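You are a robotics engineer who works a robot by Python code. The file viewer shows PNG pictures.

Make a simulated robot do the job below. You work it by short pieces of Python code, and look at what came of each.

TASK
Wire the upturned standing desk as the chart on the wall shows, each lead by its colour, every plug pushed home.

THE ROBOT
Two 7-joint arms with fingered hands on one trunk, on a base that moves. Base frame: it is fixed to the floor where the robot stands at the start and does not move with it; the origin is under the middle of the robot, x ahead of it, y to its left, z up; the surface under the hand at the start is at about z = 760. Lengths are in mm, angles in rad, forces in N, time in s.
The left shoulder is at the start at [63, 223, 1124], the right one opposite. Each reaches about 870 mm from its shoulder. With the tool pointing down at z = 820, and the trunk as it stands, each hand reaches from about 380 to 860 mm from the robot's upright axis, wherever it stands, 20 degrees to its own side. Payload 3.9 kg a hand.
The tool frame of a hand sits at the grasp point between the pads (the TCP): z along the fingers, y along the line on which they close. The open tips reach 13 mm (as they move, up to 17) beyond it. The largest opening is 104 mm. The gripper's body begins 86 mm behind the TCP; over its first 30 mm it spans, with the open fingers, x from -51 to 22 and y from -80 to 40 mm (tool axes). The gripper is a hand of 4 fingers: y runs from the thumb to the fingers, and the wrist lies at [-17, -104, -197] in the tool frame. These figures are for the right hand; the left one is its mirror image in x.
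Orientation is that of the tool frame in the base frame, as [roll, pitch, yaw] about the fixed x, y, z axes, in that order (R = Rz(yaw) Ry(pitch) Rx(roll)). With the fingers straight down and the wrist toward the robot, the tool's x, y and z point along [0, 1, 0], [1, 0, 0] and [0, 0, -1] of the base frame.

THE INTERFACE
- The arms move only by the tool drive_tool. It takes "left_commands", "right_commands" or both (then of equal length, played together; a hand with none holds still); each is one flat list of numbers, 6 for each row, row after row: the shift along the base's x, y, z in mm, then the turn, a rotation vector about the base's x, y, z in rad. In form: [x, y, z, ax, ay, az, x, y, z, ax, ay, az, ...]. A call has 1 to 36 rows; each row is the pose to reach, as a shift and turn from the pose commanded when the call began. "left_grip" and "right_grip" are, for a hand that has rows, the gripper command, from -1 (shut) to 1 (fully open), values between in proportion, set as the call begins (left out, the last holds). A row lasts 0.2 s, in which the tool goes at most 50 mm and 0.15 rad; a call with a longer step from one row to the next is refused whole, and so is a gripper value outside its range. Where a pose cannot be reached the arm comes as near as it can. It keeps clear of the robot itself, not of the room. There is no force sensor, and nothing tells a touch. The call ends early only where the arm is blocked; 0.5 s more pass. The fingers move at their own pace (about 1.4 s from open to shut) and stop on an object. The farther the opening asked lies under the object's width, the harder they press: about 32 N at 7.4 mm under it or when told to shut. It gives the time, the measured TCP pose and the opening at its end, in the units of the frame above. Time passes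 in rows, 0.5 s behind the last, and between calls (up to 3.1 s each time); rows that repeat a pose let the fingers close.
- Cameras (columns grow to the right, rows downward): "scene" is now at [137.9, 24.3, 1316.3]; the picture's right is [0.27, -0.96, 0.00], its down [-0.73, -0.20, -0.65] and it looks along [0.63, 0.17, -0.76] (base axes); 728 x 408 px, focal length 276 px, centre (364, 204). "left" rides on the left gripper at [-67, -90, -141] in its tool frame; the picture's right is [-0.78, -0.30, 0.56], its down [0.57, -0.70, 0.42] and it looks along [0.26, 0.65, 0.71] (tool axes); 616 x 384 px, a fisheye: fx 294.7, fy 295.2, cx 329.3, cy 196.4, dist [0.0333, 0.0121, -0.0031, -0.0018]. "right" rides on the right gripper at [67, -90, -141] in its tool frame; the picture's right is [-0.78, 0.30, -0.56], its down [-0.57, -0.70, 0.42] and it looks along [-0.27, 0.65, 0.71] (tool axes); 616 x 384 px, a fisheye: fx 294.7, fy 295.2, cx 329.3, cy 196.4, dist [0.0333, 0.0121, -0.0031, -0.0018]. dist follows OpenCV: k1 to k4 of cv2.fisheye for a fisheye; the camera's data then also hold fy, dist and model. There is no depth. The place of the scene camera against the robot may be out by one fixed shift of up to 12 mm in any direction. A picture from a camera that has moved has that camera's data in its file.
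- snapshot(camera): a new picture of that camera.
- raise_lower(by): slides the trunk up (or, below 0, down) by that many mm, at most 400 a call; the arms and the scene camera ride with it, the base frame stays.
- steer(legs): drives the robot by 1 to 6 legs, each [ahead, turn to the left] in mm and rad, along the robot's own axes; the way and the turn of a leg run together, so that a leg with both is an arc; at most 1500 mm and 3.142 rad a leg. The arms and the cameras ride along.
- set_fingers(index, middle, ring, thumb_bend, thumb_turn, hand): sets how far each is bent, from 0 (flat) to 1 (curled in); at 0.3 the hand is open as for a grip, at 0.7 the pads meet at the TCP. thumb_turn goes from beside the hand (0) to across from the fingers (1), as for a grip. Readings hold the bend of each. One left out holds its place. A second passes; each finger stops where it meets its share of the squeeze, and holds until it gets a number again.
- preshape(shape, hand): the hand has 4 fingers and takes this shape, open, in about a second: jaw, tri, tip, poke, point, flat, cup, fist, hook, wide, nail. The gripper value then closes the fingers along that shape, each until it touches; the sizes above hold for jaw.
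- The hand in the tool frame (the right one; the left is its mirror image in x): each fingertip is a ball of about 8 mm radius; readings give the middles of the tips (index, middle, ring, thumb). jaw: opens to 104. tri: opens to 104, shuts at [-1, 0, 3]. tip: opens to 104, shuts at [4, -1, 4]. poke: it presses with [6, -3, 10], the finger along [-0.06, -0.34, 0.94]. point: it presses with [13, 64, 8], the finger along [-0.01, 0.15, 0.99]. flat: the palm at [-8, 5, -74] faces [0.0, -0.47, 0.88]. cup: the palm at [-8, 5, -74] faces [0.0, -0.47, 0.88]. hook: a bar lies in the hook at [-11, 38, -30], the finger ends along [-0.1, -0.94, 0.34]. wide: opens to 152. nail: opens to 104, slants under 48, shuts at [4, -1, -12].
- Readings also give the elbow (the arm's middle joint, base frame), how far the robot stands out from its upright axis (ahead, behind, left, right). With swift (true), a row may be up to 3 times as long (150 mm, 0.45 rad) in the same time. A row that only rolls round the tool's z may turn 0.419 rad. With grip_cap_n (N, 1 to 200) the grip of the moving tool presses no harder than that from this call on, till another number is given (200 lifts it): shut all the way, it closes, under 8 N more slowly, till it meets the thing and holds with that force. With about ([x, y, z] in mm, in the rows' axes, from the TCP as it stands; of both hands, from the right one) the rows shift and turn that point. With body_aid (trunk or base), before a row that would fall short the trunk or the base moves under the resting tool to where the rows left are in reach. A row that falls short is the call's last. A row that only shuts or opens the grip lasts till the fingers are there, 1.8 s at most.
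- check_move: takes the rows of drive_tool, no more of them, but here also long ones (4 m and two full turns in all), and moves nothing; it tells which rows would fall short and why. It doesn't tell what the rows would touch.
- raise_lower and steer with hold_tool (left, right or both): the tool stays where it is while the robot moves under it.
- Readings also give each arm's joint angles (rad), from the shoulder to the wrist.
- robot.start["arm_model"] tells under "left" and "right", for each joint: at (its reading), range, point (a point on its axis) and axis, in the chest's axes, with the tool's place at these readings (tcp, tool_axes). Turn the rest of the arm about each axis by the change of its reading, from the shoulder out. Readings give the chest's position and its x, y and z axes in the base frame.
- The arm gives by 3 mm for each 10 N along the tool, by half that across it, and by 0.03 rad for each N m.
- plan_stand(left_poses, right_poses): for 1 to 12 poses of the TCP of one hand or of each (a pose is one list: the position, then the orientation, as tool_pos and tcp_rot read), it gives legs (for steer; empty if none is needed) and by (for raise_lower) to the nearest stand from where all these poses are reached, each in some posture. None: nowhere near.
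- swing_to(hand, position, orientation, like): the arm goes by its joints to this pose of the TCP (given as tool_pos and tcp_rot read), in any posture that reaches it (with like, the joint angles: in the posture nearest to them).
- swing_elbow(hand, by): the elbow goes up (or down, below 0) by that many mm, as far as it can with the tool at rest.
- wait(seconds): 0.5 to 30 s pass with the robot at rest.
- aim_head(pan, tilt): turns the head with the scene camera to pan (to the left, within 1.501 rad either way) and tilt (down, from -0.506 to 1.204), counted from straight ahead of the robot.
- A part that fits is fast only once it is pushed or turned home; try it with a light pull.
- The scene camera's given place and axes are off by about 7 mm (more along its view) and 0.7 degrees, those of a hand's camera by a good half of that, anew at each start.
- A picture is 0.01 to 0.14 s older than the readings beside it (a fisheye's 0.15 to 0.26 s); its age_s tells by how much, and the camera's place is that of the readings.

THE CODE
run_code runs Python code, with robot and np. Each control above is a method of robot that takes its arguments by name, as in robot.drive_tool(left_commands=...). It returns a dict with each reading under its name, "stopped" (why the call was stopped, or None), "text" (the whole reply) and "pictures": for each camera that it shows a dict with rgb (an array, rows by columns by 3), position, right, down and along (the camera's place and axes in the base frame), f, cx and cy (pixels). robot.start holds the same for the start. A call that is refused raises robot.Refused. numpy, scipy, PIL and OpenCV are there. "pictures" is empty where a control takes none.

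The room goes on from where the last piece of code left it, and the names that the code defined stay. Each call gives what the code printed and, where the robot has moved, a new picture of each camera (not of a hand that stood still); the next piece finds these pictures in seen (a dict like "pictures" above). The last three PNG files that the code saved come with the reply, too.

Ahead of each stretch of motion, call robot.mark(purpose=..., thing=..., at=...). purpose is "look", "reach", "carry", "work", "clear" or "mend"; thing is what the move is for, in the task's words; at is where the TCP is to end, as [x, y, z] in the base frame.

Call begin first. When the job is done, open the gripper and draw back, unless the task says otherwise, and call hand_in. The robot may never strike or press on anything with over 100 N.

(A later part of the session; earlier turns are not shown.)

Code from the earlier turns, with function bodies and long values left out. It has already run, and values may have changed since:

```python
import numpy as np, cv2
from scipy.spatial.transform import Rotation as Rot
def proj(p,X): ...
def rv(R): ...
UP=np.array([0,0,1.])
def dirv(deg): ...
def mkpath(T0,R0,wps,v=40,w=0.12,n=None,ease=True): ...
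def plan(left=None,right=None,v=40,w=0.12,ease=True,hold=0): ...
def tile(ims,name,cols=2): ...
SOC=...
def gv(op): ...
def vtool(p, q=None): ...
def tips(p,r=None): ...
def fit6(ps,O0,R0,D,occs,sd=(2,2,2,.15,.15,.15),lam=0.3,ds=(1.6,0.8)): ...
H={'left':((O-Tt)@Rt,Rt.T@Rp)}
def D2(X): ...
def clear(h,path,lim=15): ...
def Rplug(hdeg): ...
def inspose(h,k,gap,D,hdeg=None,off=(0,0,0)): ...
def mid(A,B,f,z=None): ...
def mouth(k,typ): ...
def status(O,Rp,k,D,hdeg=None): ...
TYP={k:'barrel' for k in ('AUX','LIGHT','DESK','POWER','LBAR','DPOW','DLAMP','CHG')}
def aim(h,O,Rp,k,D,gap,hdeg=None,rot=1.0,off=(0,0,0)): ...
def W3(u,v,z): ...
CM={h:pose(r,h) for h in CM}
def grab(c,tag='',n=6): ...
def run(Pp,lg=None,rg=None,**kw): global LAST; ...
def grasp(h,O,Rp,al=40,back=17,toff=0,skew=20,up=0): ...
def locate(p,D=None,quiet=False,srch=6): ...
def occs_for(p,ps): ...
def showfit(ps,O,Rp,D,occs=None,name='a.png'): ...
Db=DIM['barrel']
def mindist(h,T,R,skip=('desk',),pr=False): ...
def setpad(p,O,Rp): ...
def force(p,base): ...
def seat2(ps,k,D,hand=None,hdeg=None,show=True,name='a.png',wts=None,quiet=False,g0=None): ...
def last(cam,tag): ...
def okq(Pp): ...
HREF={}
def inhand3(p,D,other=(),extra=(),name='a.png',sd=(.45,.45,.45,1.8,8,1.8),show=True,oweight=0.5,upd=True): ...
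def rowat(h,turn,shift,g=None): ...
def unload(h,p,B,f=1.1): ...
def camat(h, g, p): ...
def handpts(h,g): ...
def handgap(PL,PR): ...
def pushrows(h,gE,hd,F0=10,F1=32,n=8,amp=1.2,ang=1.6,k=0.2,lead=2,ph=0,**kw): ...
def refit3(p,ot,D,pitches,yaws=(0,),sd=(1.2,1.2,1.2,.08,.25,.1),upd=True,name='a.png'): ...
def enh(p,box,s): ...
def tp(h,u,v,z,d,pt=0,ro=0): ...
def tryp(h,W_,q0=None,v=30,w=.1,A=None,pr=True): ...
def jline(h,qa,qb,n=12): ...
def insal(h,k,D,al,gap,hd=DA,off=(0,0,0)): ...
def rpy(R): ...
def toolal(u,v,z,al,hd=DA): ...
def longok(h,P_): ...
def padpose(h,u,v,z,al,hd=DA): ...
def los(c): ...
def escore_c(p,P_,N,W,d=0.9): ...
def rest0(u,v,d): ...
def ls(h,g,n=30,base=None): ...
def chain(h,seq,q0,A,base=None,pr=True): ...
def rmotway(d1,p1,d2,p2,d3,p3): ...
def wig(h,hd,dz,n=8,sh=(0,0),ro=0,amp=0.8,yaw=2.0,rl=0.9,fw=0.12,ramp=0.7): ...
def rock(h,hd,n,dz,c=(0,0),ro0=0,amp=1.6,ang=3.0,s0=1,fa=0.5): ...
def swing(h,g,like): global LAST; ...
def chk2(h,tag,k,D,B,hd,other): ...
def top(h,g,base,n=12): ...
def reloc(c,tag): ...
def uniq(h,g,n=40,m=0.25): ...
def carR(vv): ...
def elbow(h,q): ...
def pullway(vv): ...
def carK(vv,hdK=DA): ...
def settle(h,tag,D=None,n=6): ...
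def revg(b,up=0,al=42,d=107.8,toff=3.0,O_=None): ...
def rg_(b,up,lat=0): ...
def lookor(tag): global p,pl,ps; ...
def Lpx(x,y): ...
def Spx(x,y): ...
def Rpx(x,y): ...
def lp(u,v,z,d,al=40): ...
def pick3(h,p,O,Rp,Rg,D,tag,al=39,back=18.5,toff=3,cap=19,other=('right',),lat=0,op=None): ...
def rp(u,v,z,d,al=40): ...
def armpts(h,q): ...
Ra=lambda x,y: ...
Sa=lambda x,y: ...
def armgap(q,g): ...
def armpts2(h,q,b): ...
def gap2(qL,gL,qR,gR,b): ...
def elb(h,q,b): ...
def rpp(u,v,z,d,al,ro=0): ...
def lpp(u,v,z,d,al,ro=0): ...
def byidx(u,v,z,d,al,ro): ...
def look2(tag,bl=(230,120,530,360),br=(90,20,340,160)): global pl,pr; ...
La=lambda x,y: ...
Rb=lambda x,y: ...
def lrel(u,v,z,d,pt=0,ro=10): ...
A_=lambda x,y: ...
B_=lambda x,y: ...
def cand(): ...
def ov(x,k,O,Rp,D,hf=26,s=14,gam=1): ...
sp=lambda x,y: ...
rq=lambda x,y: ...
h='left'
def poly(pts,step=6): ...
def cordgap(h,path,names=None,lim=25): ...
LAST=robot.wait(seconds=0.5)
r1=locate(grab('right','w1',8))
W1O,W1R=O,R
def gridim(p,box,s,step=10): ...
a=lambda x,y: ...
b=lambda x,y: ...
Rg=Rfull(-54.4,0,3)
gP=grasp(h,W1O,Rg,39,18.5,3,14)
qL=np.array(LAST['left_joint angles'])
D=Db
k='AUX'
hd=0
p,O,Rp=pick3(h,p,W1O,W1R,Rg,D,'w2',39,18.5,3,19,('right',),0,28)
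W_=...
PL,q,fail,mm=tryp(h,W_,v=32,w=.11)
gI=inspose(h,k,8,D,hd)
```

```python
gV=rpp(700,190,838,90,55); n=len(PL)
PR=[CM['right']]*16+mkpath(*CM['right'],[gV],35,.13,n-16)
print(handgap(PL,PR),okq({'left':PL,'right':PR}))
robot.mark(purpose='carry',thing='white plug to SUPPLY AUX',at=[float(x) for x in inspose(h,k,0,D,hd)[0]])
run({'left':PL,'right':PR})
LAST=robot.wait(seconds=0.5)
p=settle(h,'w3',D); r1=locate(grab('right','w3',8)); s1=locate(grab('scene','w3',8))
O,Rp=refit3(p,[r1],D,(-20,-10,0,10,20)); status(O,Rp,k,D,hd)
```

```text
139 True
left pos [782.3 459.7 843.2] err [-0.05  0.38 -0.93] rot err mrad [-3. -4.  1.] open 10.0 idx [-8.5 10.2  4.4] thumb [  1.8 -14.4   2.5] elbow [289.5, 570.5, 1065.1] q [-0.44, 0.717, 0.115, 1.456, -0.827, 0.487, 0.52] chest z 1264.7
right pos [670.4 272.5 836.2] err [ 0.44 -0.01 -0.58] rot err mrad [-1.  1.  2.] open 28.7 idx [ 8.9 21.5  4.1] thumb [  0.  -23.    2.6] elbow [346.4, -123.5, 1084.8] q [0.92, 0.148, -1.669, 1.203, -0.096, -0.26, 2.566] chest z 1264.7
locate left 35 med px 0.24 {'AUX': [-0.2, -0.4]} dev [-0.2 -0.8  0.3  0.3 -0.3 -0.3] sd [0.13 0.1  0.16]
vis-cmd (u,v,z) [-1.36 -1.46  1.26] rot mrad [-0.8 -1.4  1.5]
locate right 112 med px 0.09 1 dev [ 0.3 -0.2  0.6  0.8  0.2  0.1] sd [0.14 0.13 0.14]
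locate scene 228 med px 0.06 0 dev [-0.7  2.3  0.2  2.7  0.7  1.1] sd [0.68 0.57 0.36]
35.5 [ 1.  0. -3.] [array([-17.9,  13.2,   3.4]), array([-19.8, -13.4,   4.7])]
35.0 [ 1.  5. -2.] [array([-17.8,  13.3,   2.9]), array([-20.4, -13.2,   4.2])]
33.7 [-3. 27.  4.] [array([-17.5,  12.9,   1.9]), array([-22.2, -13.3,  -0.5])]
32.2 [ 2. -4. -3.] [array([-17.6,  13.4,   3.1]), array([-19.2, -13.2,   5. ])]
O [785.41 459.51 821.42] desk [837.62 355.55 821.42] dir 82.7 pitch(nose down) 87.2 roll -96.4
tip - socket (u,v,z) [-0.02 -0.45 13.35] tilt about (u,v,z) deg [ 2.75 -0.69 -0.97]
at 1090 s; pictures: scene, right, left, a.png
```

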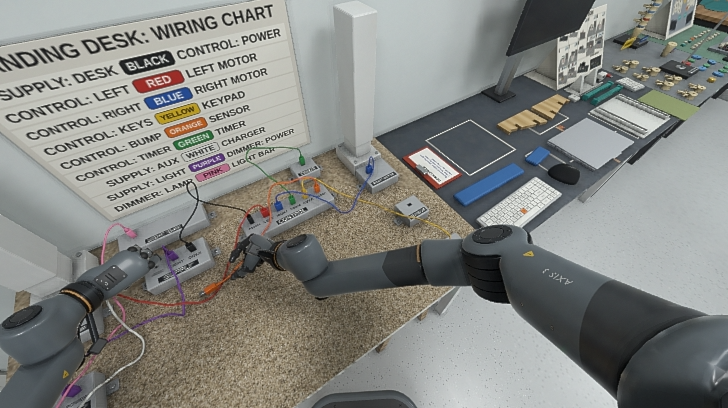

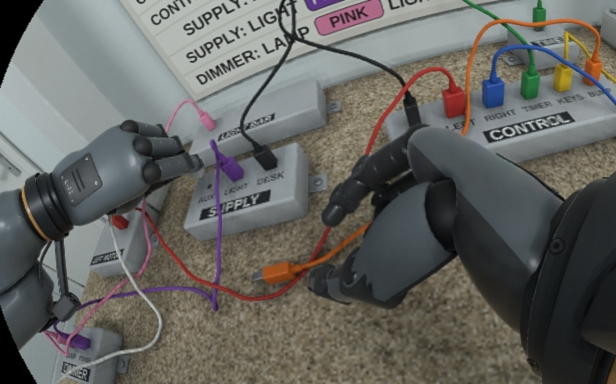

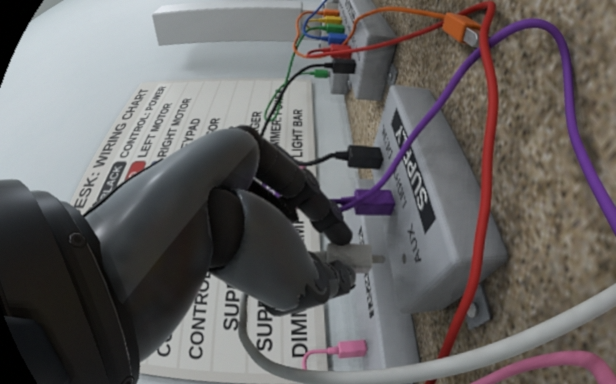

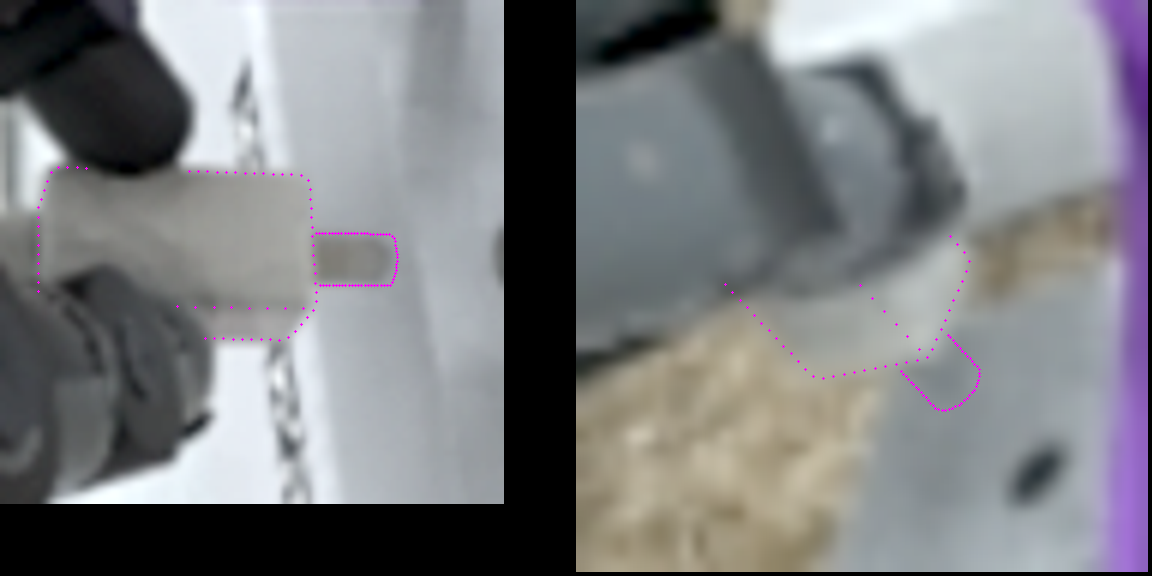

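```python
HREF[h]=H[h]; setpad(p,O,Rp)
O,Rp=inhand3(p,D,[r1]); status(O,Rp,k,D,hd)
g=aim(h,O,Rp,k,D,2.5,hd); print(D2(g[0]-CM[h][0]),np.degrees(rv(g[1]@CM[h][1].T)))
run(plan(left=[g],v=4,w=.02)); LAST=robot.wait(seconds=0.5)
p=settle(h,'w4',D); r1=locate(grab('right','w4',8))
O,Rp=inhand3(p,D,[r1],extra=mouth(k,TYP[k])); status(O,Rp,k,D,hd)
```

```text
PAD [[-17.88  13.24   3.37]
 [-19.84 -13.39   4.73]]
starts [(55.2, 0.5), (55.2, 0.5), (55.2, 0.6)] pivot shift [ 0.03  0.01 -0.04] turn [-0.02  0.46 -0.08]
tip - socket (u,v,z) [ 0.25 -0.46 13.36] tilt about (u,v,z) deg [ 2.77 -1.16 -0.96]
[  0.4    1.97 -10.82] [-2.9   0.8   0.96]
left pos [783.5 462.1 832.7] err [ 1.01  0.78 -0.61] rot err mrad [-3. -1.  4.] open 10.0 idx [-8.5 10.2  4.4] thumb [  1.8 -14.4   2.5] elbow [293.2, 562.6, 1055.4] q [-0.419, 0.686, 0.119, 1.408, -0.794, 0.52, 0.51] chest z 1264.7
locate left 31 med px 0.19 {'AUX': [-0.1, -1.4]} dev [-0.9 -2.2  0.2 -1.  -1.5  1.2] sd [0.16 0.1  0.16]
vis-cmd (u,v,z) [-0.92 -0.51  1.81] rot mrad [-0.8  0.4  1.1]
locate right 111 med px 0.09 1 dev [ 0.2 -0.3  0.7  0.9  0.1  0.2] sd [0.14 0.13 0.14]
starts [(57.1, 3.6), (57.1, 2.8), (57.1, 3.6)] pivot shift [-0.23 -0.21  0.01] turn [ 0.03  2.76 -0.69]
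tip - socket (u,v,z) [1.48 1.28 3.39] tilt about (u,v,z) deg [ 0.3  -2.26 -0.07]
at 1092 s; pictures: scene, left, a.png
```

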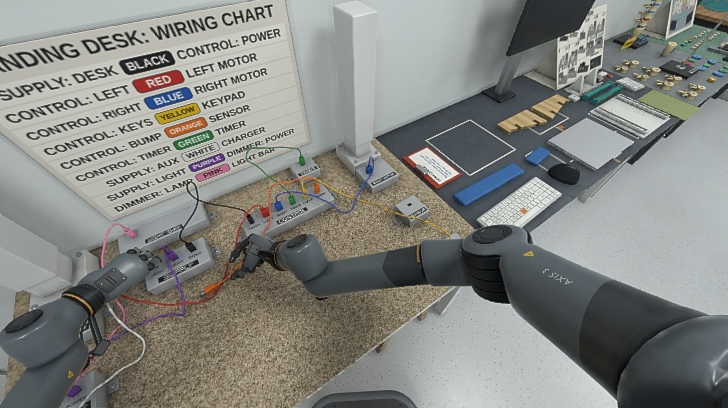

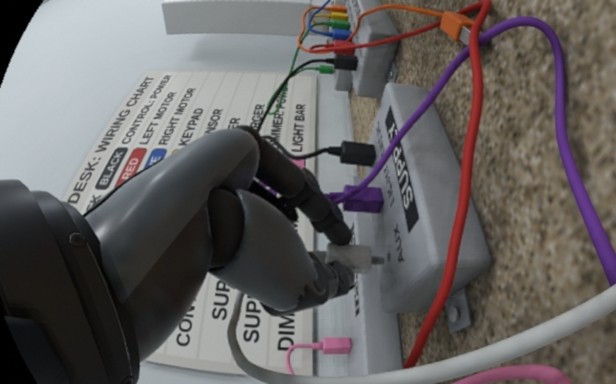

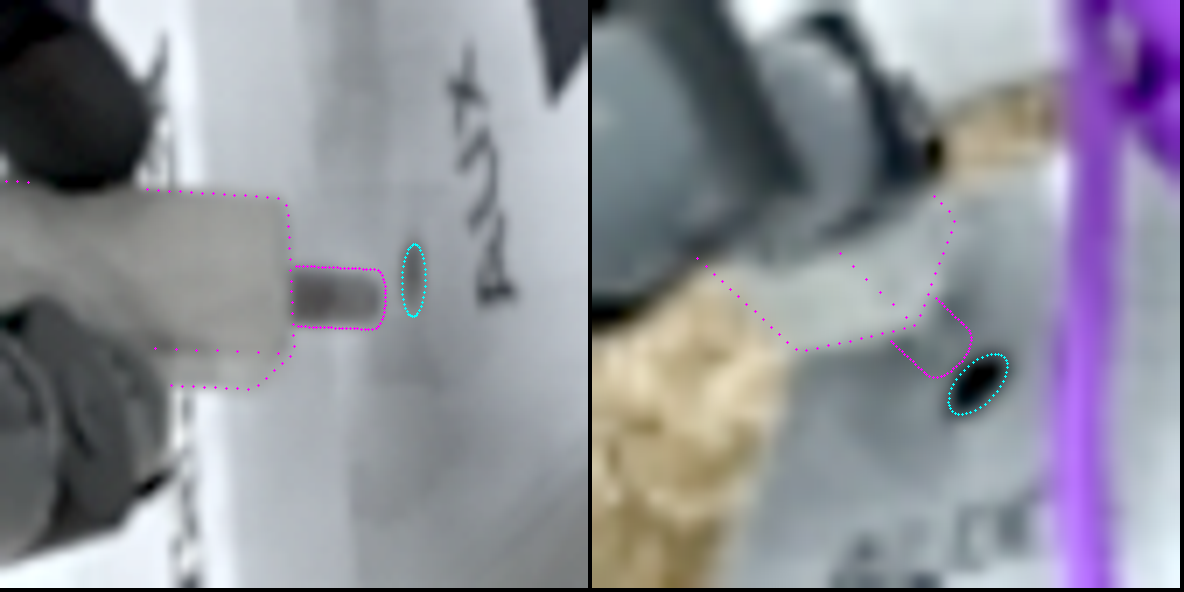

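```python
g=aim(h,O,Rp,k,D,1.5,hd,rot=.6); print(D2(g[0]-CM[h][0]),np.degrees(rv(g[1]@CM[h][1].T)))
run(plan(left=[g],v=2,w=.02)); LAST=robot.wait(seconds=0.5)
p=settle(h,'w5',D); r1=locate(grab('right','w5',10))
O,Rp=inhand3(p,D,[r1],extra=mouth(k,TYP[k])); status(O,Rp,k,D,hd)
```

```text
[-0.73 -1.19 -1.8 ] [-0.35  1.32  0.04]
left pos [782.4 459.8 831.6] err [ 0.48 -0.25  0.09] rot err mrad [ 2. -2.  0.] open 10.0 idx [-8.5 10.2  4.4] thumb [  1.8 -14.4   2.5] elbow [294.8, 564.5, 1059.4] q [-0.417, 0.707, 0.105, 1.408, -0.794, 0.515, 0.539] chest z 1264.7
locate left 33 med px 0.17 {} dev [-0.2 -1.2  1.3  1.8 -0.8  0.3] sd [0.18 0.1  0.16]
vis-cmd (u,v,z) [-0.74 -0.55  1.85] rot mrad [ 0.8  0.  -0.7]
locate right 109 med px 0.09 1 dev [ 0.1 -0.3  0.8  0.9  0.1  0.1] sd [0.14 0.13 0.14]
starts [(57.6, 1.4), (57.6, 1.4), (57.6, 1.4)] pivot shift [-0.18 -0.24 -0.04] turn [ 0.31  1.4  -0.87]
tip - socket (u,v,z) [-0.46  0.17  1.37] tilt about (u,v,z) deg [ 0.56  0.4  -0.42]
at 1093 s; pictures: scene, a.png
```

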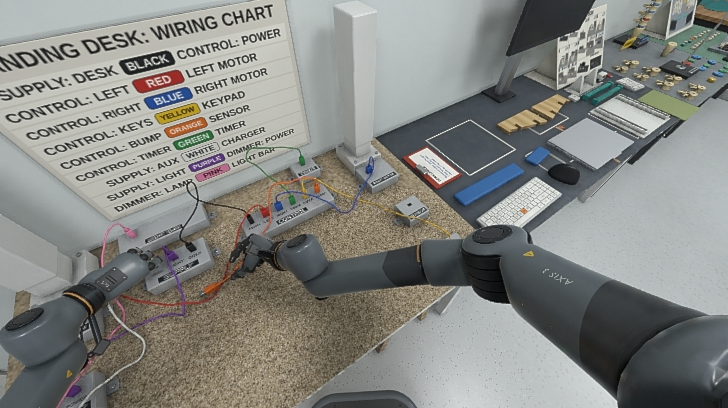

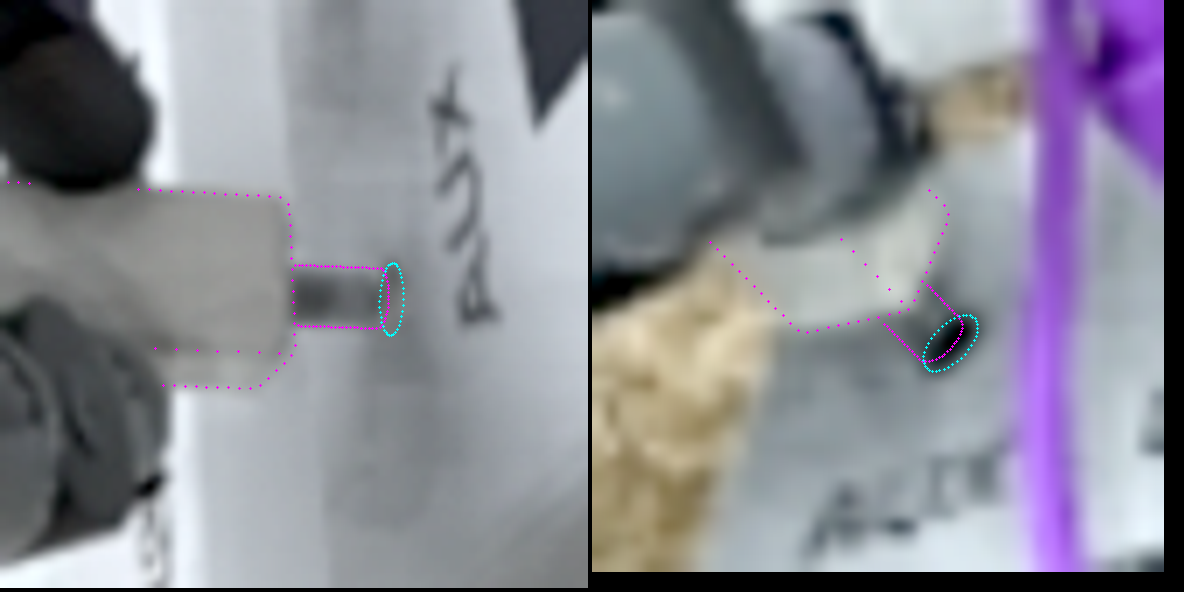

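```python
B=tuple(D2(vtool(p)[0]-p['cm'][0])); print(B)
g=aim(h,O,Rp,k,D,-5,hd,rot=0,off=W3(-0.15,0,0))
robot.mark(purpose='work',thing='push the white plug home in SUPPLY AUX',at=[float(x) for x in inspose(h,k,-D['l'],D,hd)[0]])
run(plan(left=[g],v=2,w=.02)); LAST=robot.wait(seconds=0.5)
p=settle(h,'w6',D); r1=locate(grab('right','w6',10)); force(p,B)
O,Rp=inhand3(p,D,[r1],extra=mouth(k,TYP[k])); status(O,Rp,k,D,hd)
```

```text
(np.float64(-0.7383531020199213), np.float64(-0.5508506722305965), np.float64(1.8476079263044767))
left pos [783.2 459.  826.6] err [ 0.95 -0.92  1.47] rot err mrad [-0. -2. -1.] open 9.8 idx [-8.5 10.2  4.4] thumb [  3.7 -11.7   1.8] elbow [294.8, 566.0, 1055.7] q [-0.405, 0.695, 0.101, 1.388, -0.792, 0.522, 0.52] chest z 1264.7
locate left 29 med px 0.21 {} dev [-0.3 -0.4  0.9  1.7 -0.1  1.1] sd [0.18 0.11 0.17]
vis-cmd (u,v,z) [-1.1  -2.    2.65] rot mrad [-0.7 -3.  -1.1]
locate right 108 med px 0.09 0 dev [ 0.2 -0.3  0.7  1.   0.2  0. ] sd [0.14 0.13 0.14]
give [-0.36 -1.45  0.8 ] force on hand (u,v,z) [ -1. -10.   4.]
starts [(51.4, 10.9), (51.4, 15.8), (51.2, 12.9)] pivot shift [-0.76  0.18  0.17] turn [-0.09 10.91 -0.83]
tip - socket (u,v,z) [ 3.98 -2.47 -2.56] tilt about (u,v,z) deg [-0.77 -9.2  -0.01]
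at 1095 s; pictures: scene, left, a.png
```

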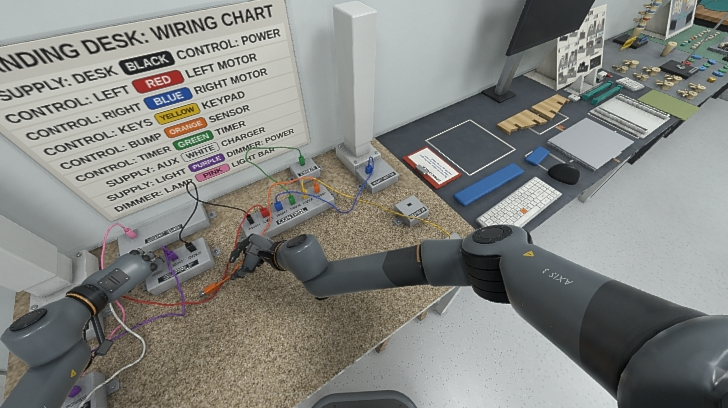

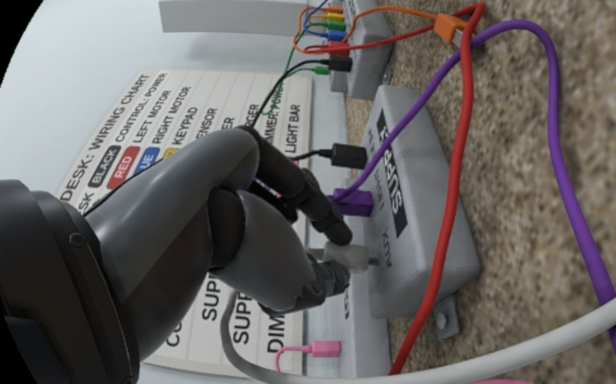

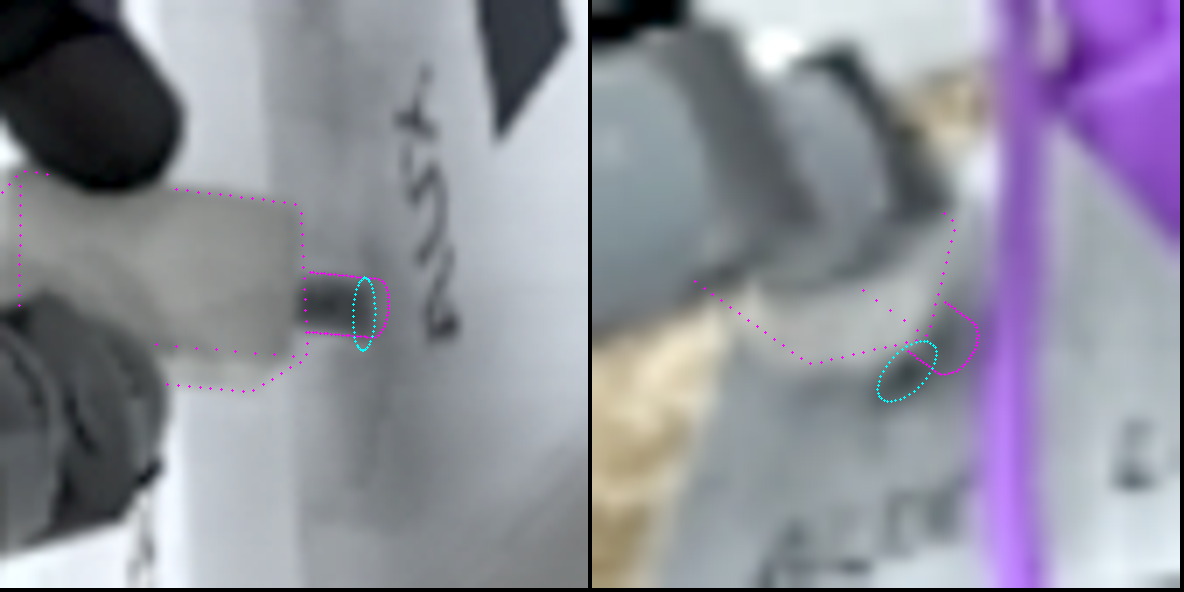

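```python
p5=last('left','w5'); r5=last('right','w5')
tile([ov(p5,k,O,Rp,D,40,5)[0],ov(r5,k,O,Rp,D,22,9)[0],ov(p,k,O,Rp,D,40,5)[0],ov(r1,k,O,Rp,D,22,9)[0]],'b.png',2)
O,Rp,gap,lean=seat2([p,r1],k,D,h,hd)
print([((t-O)@Rp).round(1) for t in tips(p,p['r'])[::3]],[(D2(q)-D2(SOC[k])).round(1) for q in tips(p,p['r'])[::3]])
```

```text
AUX w6 GAP 7.69 offset [-0.03 -0.07] lean [ 5.14 -0.23 -3.99] score 37
[array([-16.9,  13.1,   2.7]), array([-18.9, -11.9,   4.3])] [array([ -5.4, -14.6,  23.3]), array([-2.1, 10. , 27.6])]
at 1095 s; pictures: b.png, a.png
```

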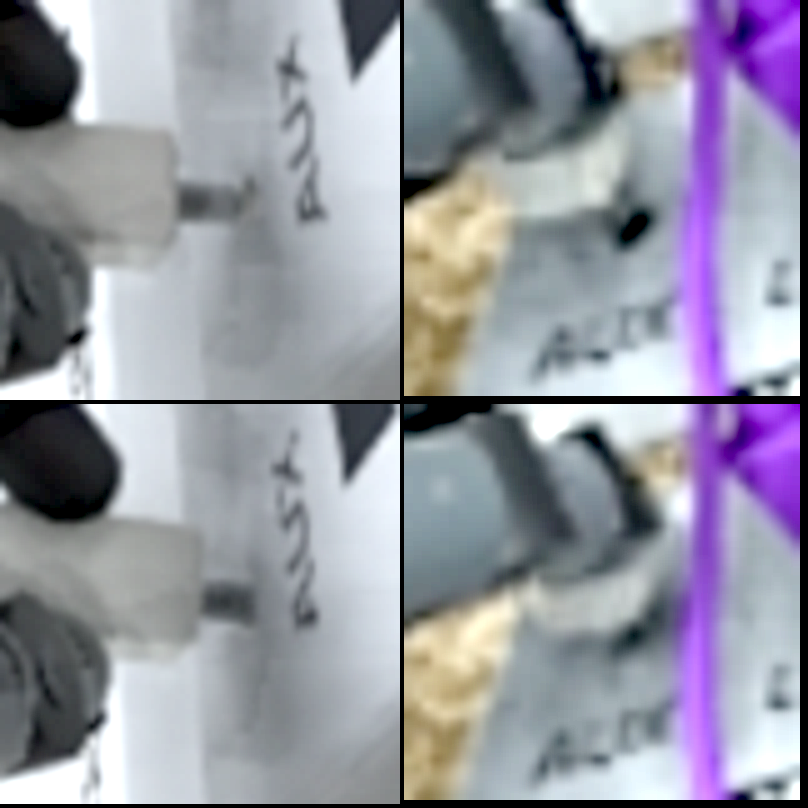

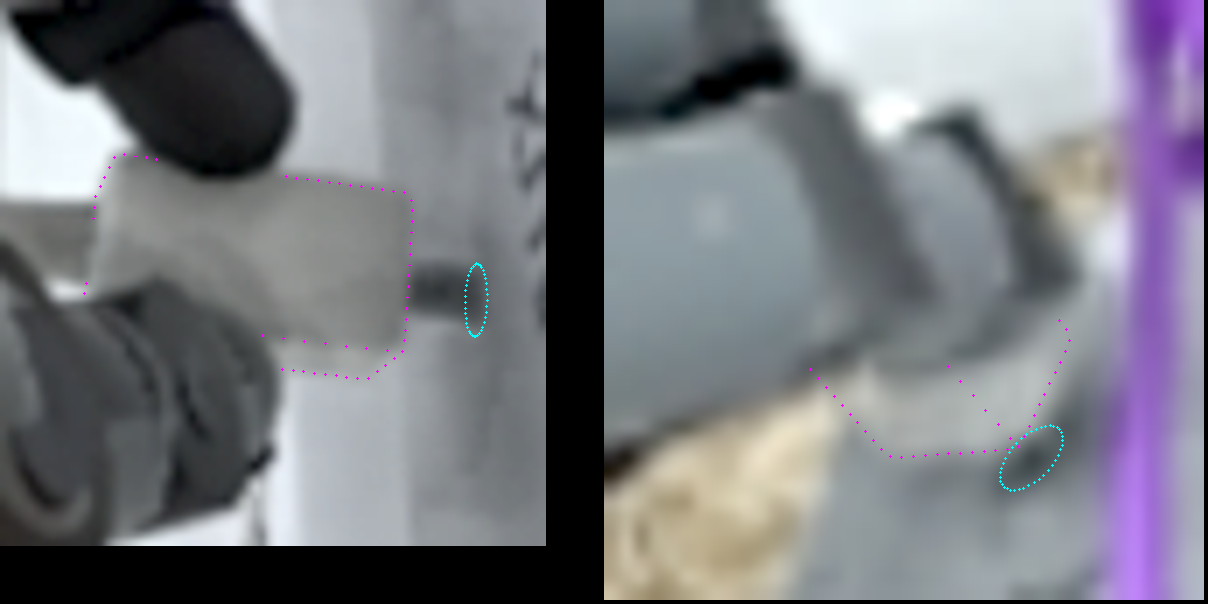

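```python
gU=unload(h,p,B,1.0)
gE=rowat(h,(-2.0,0,0),(0,2.3,-7.7),gU); print(D2(gE[0]-CM[h][0]))
g1=rowat(h,(-2.0,0,0),(0,2.0,-1.0),gU)
rows=[g1]; CMs=CM[h]; CM[h]=g1; rows+=pushrows(h,gE,hd,F0=6,F1=18,n=8,amp=.9,ang=1.4,lead=3); CM[h]=CMs
run({h:rows},lg=-1,grip_cap_n=24); LAST=robot.wait(seconds=0.5)
p,O,Rp,gap,lean=chk2(h,'w7',k,D,B,hd,('right',))
```

```text
[-0.36  1.05 -6.9 ]
left pos [781.2 460.1 819.7] err [-1.55 -2.4   5.08] rot err mrad [-9. -8. -7.] open 8.2 idx [-8.9 12.1  3.5] thumb [ 8.1 -8.9  1. ] elbow [292.8, 552.1, 1043.8] q [-0.384, 0.642, 0.12, 1.342, -0.744, 0.569, 0.476] chest z 1264.8
locate left 28 med px 0.19 {} dev [ 0.3 -2.  -0.4  1.8  0.5  0.7] sd [0.15 0.1  0.15]
vis-cmd (u,v,z) [-3.17 -3.47  7.58] rot mrad [-8.2 -7.1 -5.5]
give [-2.43 -2.92  5.73] force on hand (u,v,z) [ -3. -22.  26.]
pads [array([ -7.1, -15.8,  19.6]), array([-0.8,  9.9, 25.6])]
AUX w7 GAP 15.56 offset [-0.04 -0.09] lean [-1.24 -1.88  1.15] score 37
[array([-3.9, 16.7,  4.6]), array([-10.2,  -9.4,   1. ])] lean fwd/left [-1.9  1.2]
at 1098 s; pictures: scene, left, a.png
```

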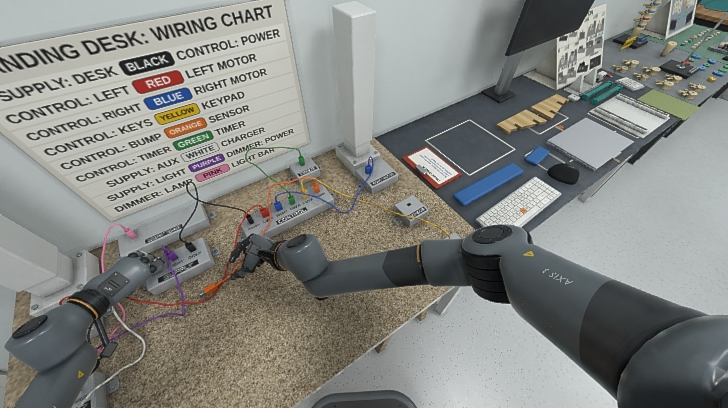

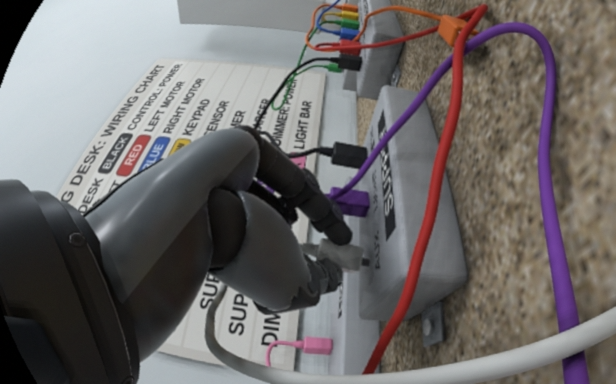

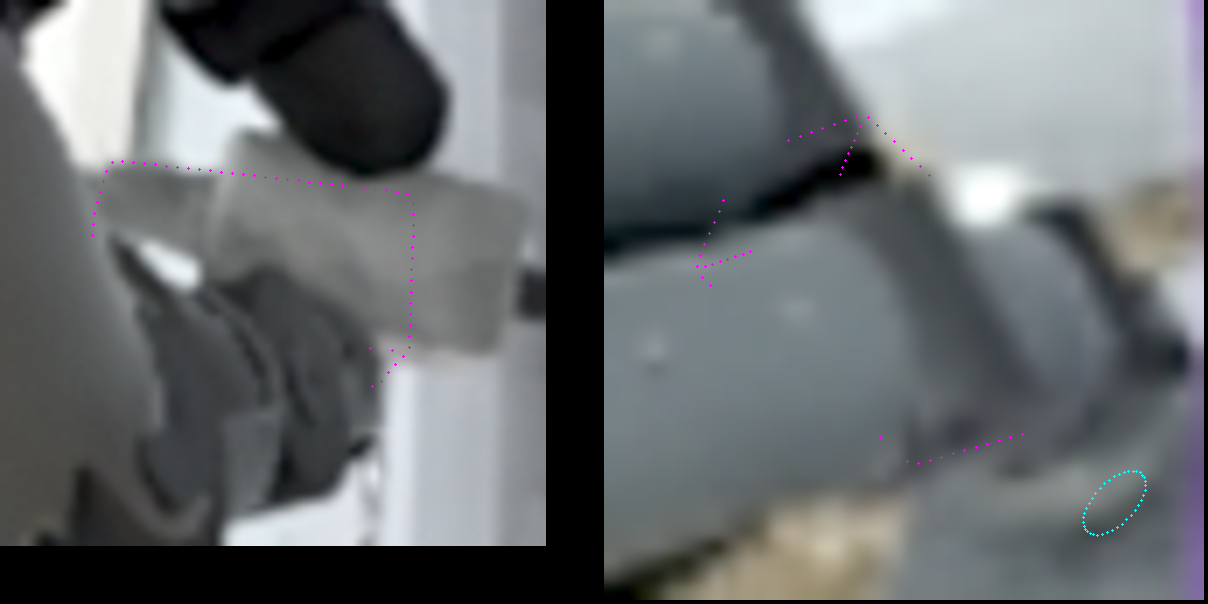

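```python
r1=last('right','w7'); oc=occs_for(p,[p,r1]); res=[]
for ln in (8,14):
  for pt in (-6,0,6):
    R0=Rot.from_rotvec(np.radians(W3(ln,pt,0))).as_matrix()@Rplug(hd); O0=SOC[k]-UP*2-R0[:,0]*7
    O_,R_,sc=fit6([p],O0,R0,D,oc[:1],sd=(2,.5,.5,.15,.12,.15)); res.append((sc,O_,R_))
res.sort(key=lambda r:-r[0])
for sc,O_,R_ in res[:3]: print(round(sc,1),D2(O_-SOC[k]),end=' '); status(O_,R_,k,D,hd)
O,Rp=res[0][1:]; print([((t-O)@Rp).round(1) for t in tips(p,p['r'])[::3]])
showfit([p,r1],O,Rp,D,oc,'a.png')
tile([enh(p,(190,160,400,340),4),enh(r1,(110,110,250,230),6)],'b.png',2)
```

```text
40.5 [-0.01 -1.29  5.71] tip - socket (u,v,z) [ 0.25 -0.18 -3.92] tilt about (u,v,z) deg [ 6.64 -1.17 -6.63]
40.5 [ 0.13 -1.75  5.66] tip - socket (u,v,z) [ 0.37 -0.54 -3.96] tilt about (u,v,z) deg [ 7.3  -0.85 -9.88]
40.4 [-0.73 -1.07  5.94] tip - socket (u,v,z) [-0.29 -0.03 -3.69] tilt about (u,v,z) deg [ 6.35 -2.16 -7.68]
[array([-15.6,  14.1,   3.3]), array([-18.5, -12.9,   3.5])]
at 1098 s; pictures: a.png, b.png
```

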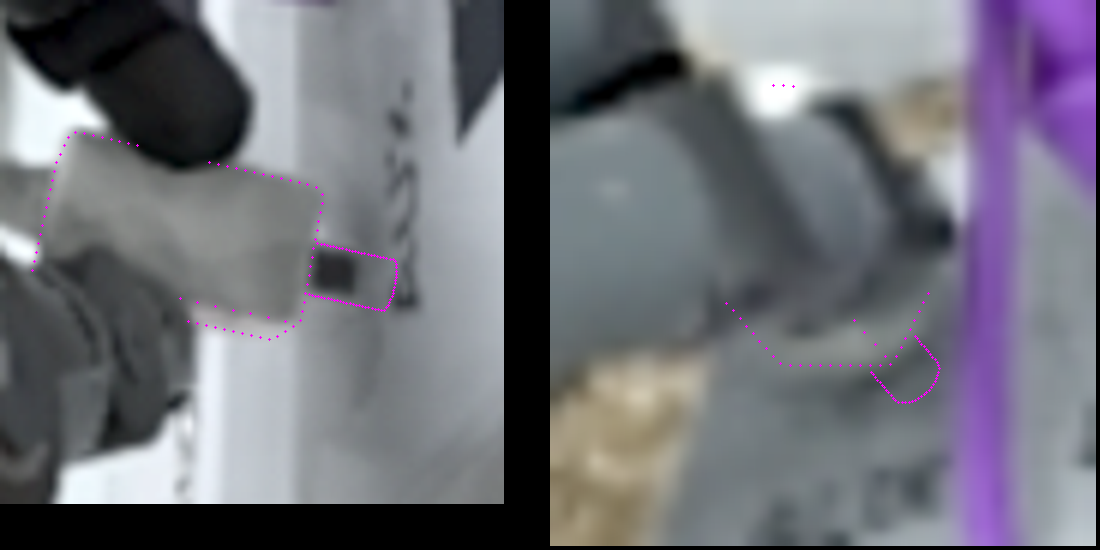

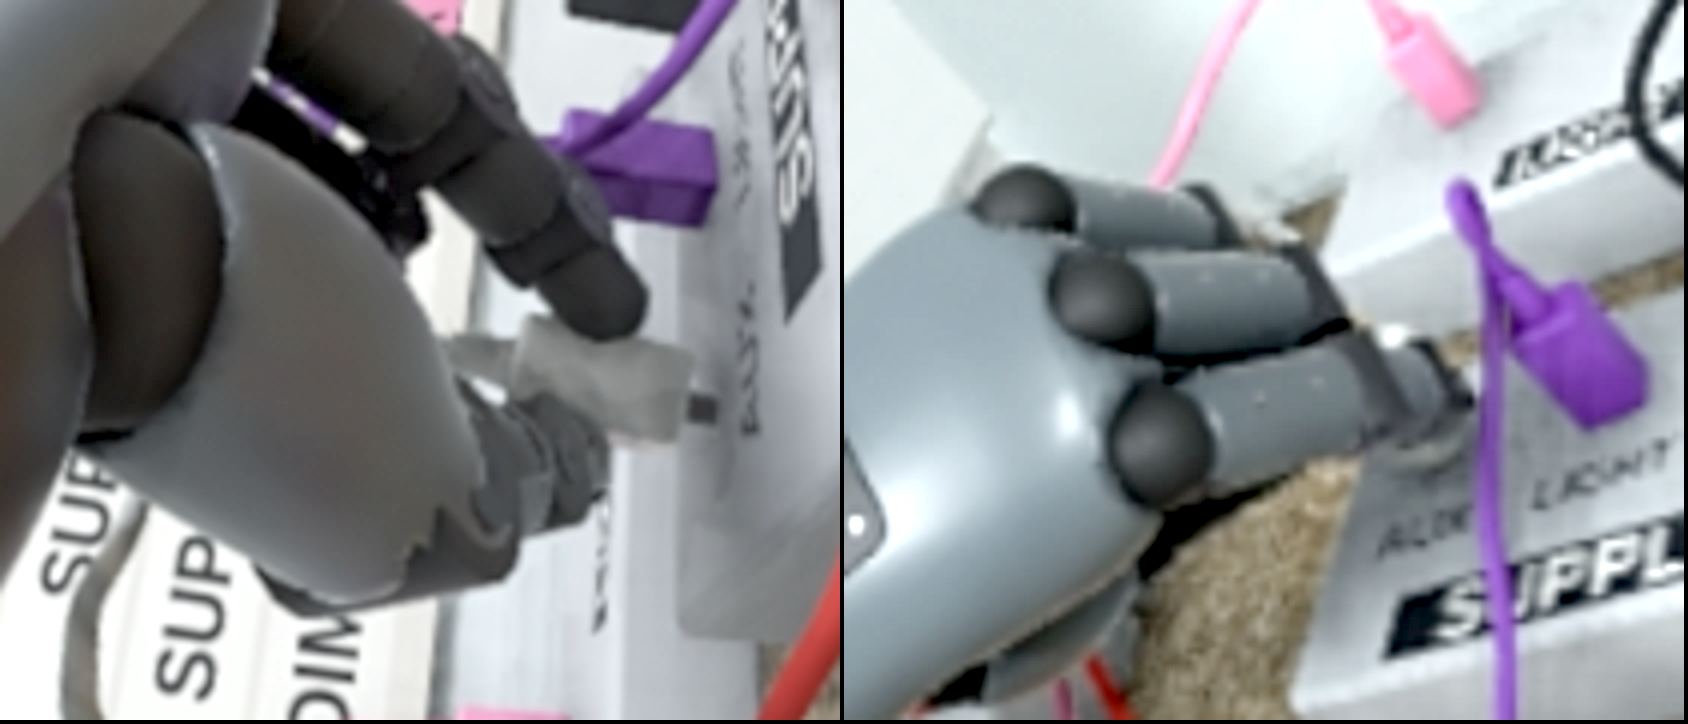

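```python
g=CM[h]; rows=[rowat(h,(-1.5,0,0),(0,1.5,0.5),g)]; CMs=CM[h]
rows+=rock(h,hd,4,2.5,c=(0.3,3.0),ro0=-3.0,amp=1.4,ang=2.4)
run({h:rows},lg=-1,grip_cap_n=25); LAST=robot.wait(seconds=0.5)
p,O,Rp,gap,lean=chk2(h,'w8',k,D,B,hd,('right',))
```

```text
left pos [780.8 461.8 818.5] err [-2.25 -3.99  6.4 ] rot err mrad [-11.  -7.  -3.] open 7.9 idx [-8.9 12.1  3.5] thumb [ 8.1 -8.9  1. ] elbow [297.4, 548.9, 1041.8] q [-0.368, 0.625, 0.133, 1.3, -0.702, 0.62, 0.461] chest z 1264.8
locate left 31 med px 0.15 {} dev [-1.  -1.   0.9  0.7  0.3  1.9] sd [0.11 0.1  0.14]
vis-cmd (u,v,z) [-3.17 -4.3   8.15] rot mrad [-13.2  -6.3  -1.9]
give [-2.43 -3.74  6.3 ] force on hand (u,v,z) [ -3. -28.  30.]
pads [array([ -6.3, -13.6,  18.5]), array([-0.1, 12.4, 23. ])]
AUX w8 GAP 4.14 offset [ 0.01 -0.04] lean [ 2.1  -0.12 -6.34] score 41
[array([-14.8,  13.9,   3. ]), array([-18.3, -13. ,   3.2])] lean fwd/left [-0.1 -2.1]
at 1101 s; pictures: scene, left, a.png
```

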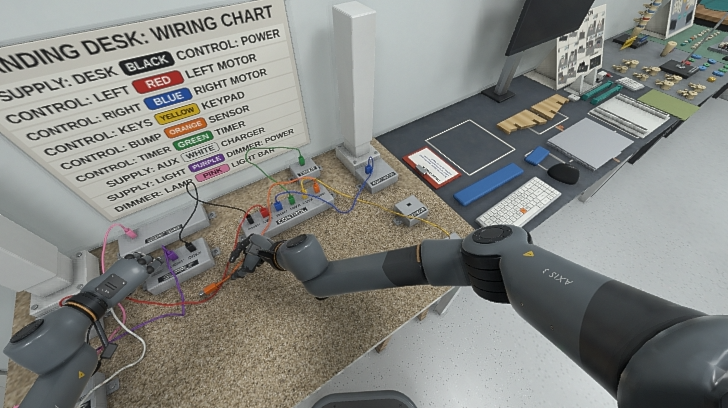

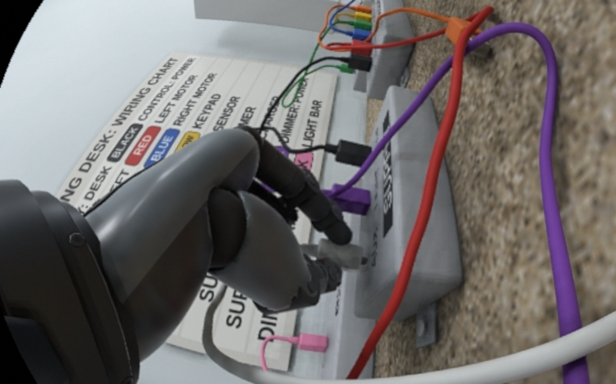

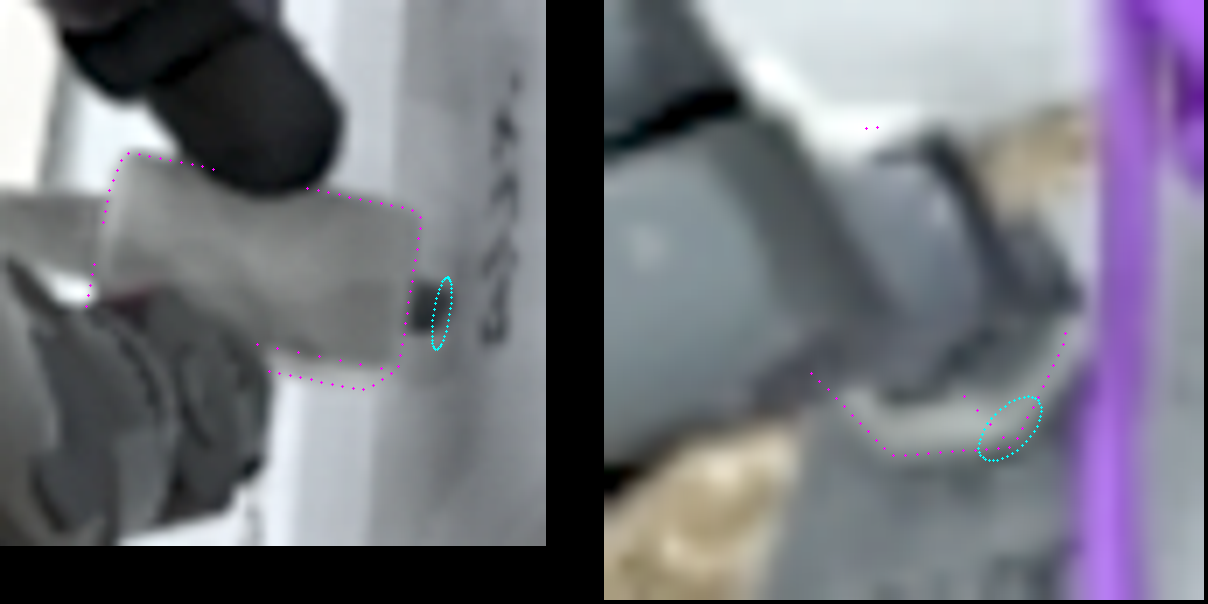

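```python
run({h:rock(h,hd,5,3.0,c=(0.3,1.5),ro0=-1.0,amp=1.5,ang=2.6)}); LAST=robot.wait(seconds=0.5)
p,O,Rp,gap,lean=chk2(h,'w9',k,D,B,hd,('right',))
```

```text
left pos [780.4 464.1 815.4] err [-2.95 -3.29  6.32] rot err mrad [-13.  -6.  -3.] open 7.8 idx [-8.9 12.1  3.5] thumb [ 8.1 -8.9  1. ] elbow [300.1, 545.8, 1037.2] q [-0.36, 0.621, 0.131, 1.278, -0.681, 0.641, 0.452] chest z 1264.8
locate left 35 med px 0.19 {} dev [-0.6 -1.9  0.1  0.3  0.8  0.4] sd [0.1  0.1  0.12]
vis-cmd (u,v,z) [-4.08 -4.34  7.65] rot mrad [-14.5  -3.3  -2.3]
give [-3.34 -3.79  5.8 ] force on hand (u,v,z) [ -9. -28.  26.]
pads [array([ -6.8, -12.2,  15.2]), array([-0.5, 13.9, 19.2])]
AUX w9 GAP 0.91 offset [ 0.04 -0.09] lean [ 1.44  2.34 -8.9 ] score 41
[array([-14.4,  13.2,   4. ]), array([-17.9, -13.7,   5.5])] lean fwd/left [ 2.3 -1.4]
at 1104 s; pictures: scene, left, a.png
```

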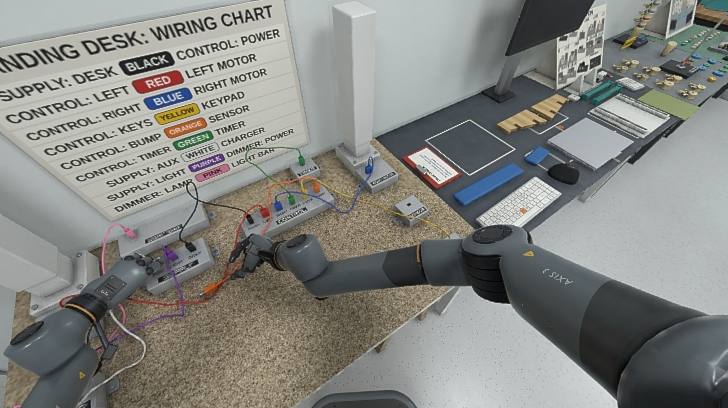

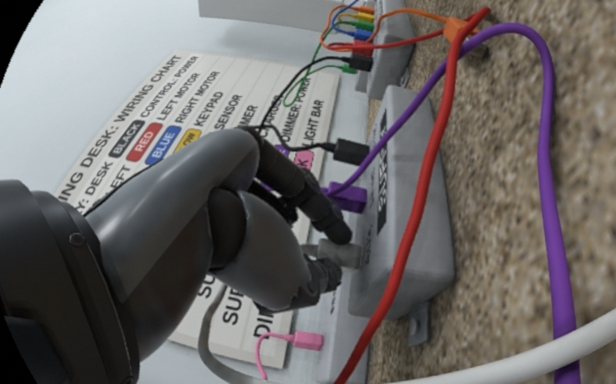

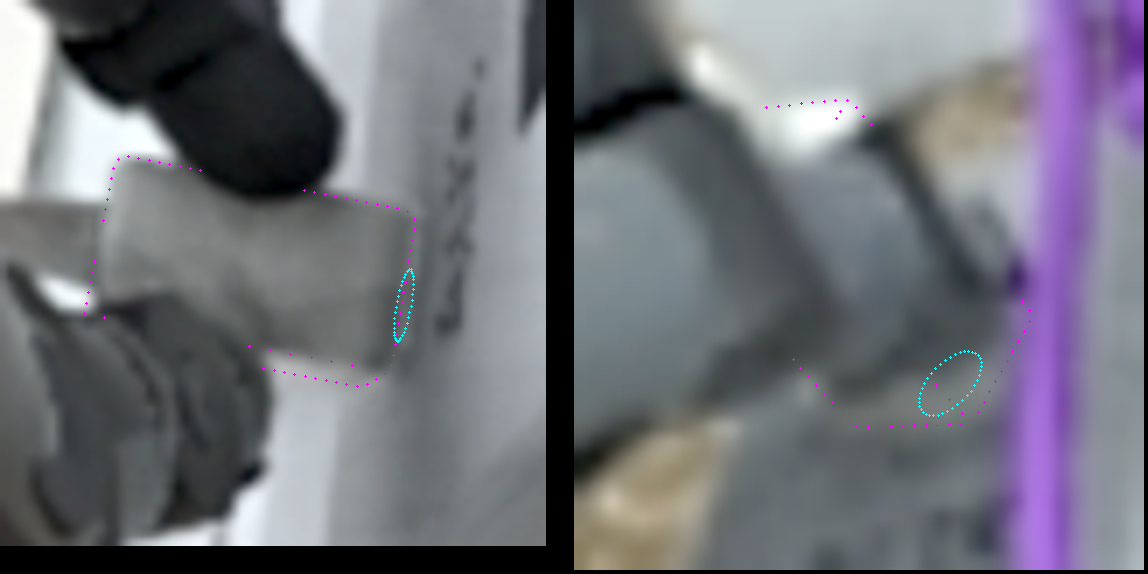

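```python
run({h:rock(h,hd,3,2.0,c=(0.3,0.8),ro0=0,amp=1.4,ang=2.4)}); LAST=robot.wait(seconds=0.5)
p,O,Rp,gap,lean=chk2(h,'w10',k,D,B,hd,('right',))
```

```text
left pos [781.1 464.  813.5] err [-2.55 -4.19  6.42] rot err mrad [-10. -10.  -9.] open 7.8 idx [-8.9 12.1  3.5] thumb [ 7.7 -7.9  1.1] elbow [299.9, 545.6, 1038.9] q [-0.358, 0.621, 0.127, 1.269, -0.677, 0.649, 0.438] chest z 1264.8
locate left 34 med px 0.19 {} dev [-0.9 -0.9  0.2  1.6  1.6  0.7] sd [0.11 0.1  0.13]
vis-cmd (u,v,z) [-4.8  -4.75  8.62] rot mrad [-11.1  -9.3  -8.7]
give [-4.06 -4.2   6.77] force on hand (u,v,z) [-11. -32.  30.]
pads [array([ -7.2, -11.8,  14.1]), array([-0.8, 13.1, 18.3])]
AUX w10 GAP 0.60 offset [ 0.04 -0.06] lean [ 1.86  2.42 -9.4 ] score 41
[array([-13.6,  12.9,   4.4]), array([-17.2, -12.9,   5.7])] lean fwd/left [ 2.4 -1.9]
at 1106 s; pictures: scene, a.png
```

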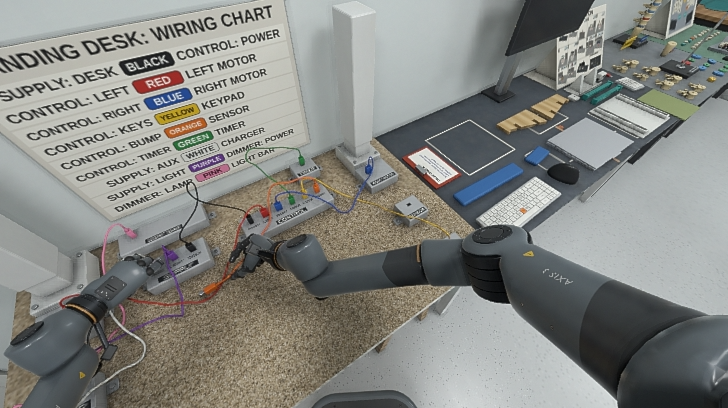

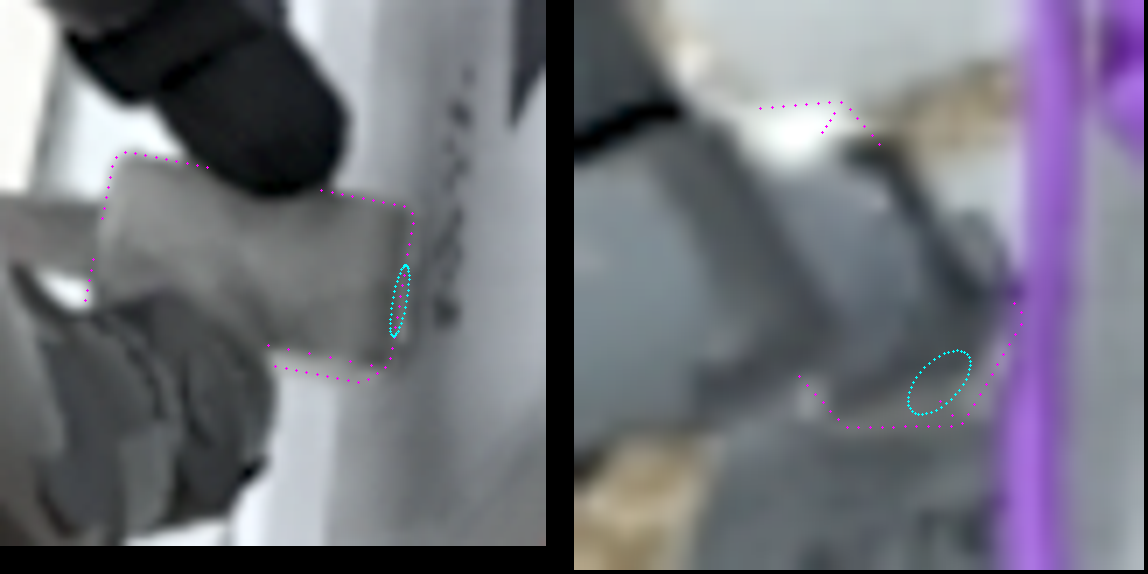

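```python
gU=unload(h,p,B,0.95)
robot.mark(purpose='clear',thing='let go of the white plug in SUPPLY AUX',at=[float(x) for x in gU[0]-dirv(hd)*25])
run(plan(left=[gU],v=6,ease=False))
b1=(gU[0]-dirv(hd)*22+UP*5,gU[1])
run({h:[gU,gU]+mkpath(*gU,[b1],8,.1)},lg=gv(26)); LAST=robot.wait(seconds=0.5)
p=settle(h,'w11',D); r1=locate(grab('right','w11',10)); s1=locate(grab('scene','w11',8))
O,Rp,gap,lean=seat2([p,r1],k,D,h,hd)
tile([enh(p,(150,120,450,384),3),enh(r1,(20,90,260,340),3)],'b.png',2)
```

```text
left pos [781.2 463.9 814.4] err [0.87 0.16 0.89] rot err mrad [-5. -5. -4.] open 7.3 idx [-8.9 12.1  3.5] thumb [ 7.7 -7.9  1.1] elbow [297.1, 542.5, 1040.2] q [-0.367, 0.609, 0.143, 1.29, -0.712, 0.637, 0.463] chest z 1264.9
left pos [758.3 462.3 817.7] err [-0.03 -1.44 -0.81] rot err mrad [-2. -2. -8.] open 28.9 idx [-9.1 20.   4.3] thumb [ -0.4 -20.3   2.3] elbow [276.5, 547.1, 1040.4] q [-0.438, 0.597, 0.155, 1.372, -0.721, 0.621, 0.466] chest z 1264.9
locate left 57 med px 0.18 {} dev [-0.4 -0.8  0.7 -0.3 -1.2  0.3] sd [0.09 0.07 0.1 ]
vis-cmd (u,v,z) [ 0.39 -2.24  1.58] rot mrad [ 0.  -2.6 -3.2]
locate right 99 med px 0.09 0 dev [ 0.5 -0.3  0.5 -0.4  0.  -0. ] sd [0.15 0.14 0.15]
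locate scene 223 med px 0.06 0 dev [-0.7  2.3  0.3  2.8  0.8  1.1] sd [0.68 0.58 0.36]
AUX w11 GAP 0.33 offset [ 0.01 -0.05] lean [-0.58 -1.42 -3.23] score 41
at 1111 s; pictures: scene, left, a.png, b.png
```

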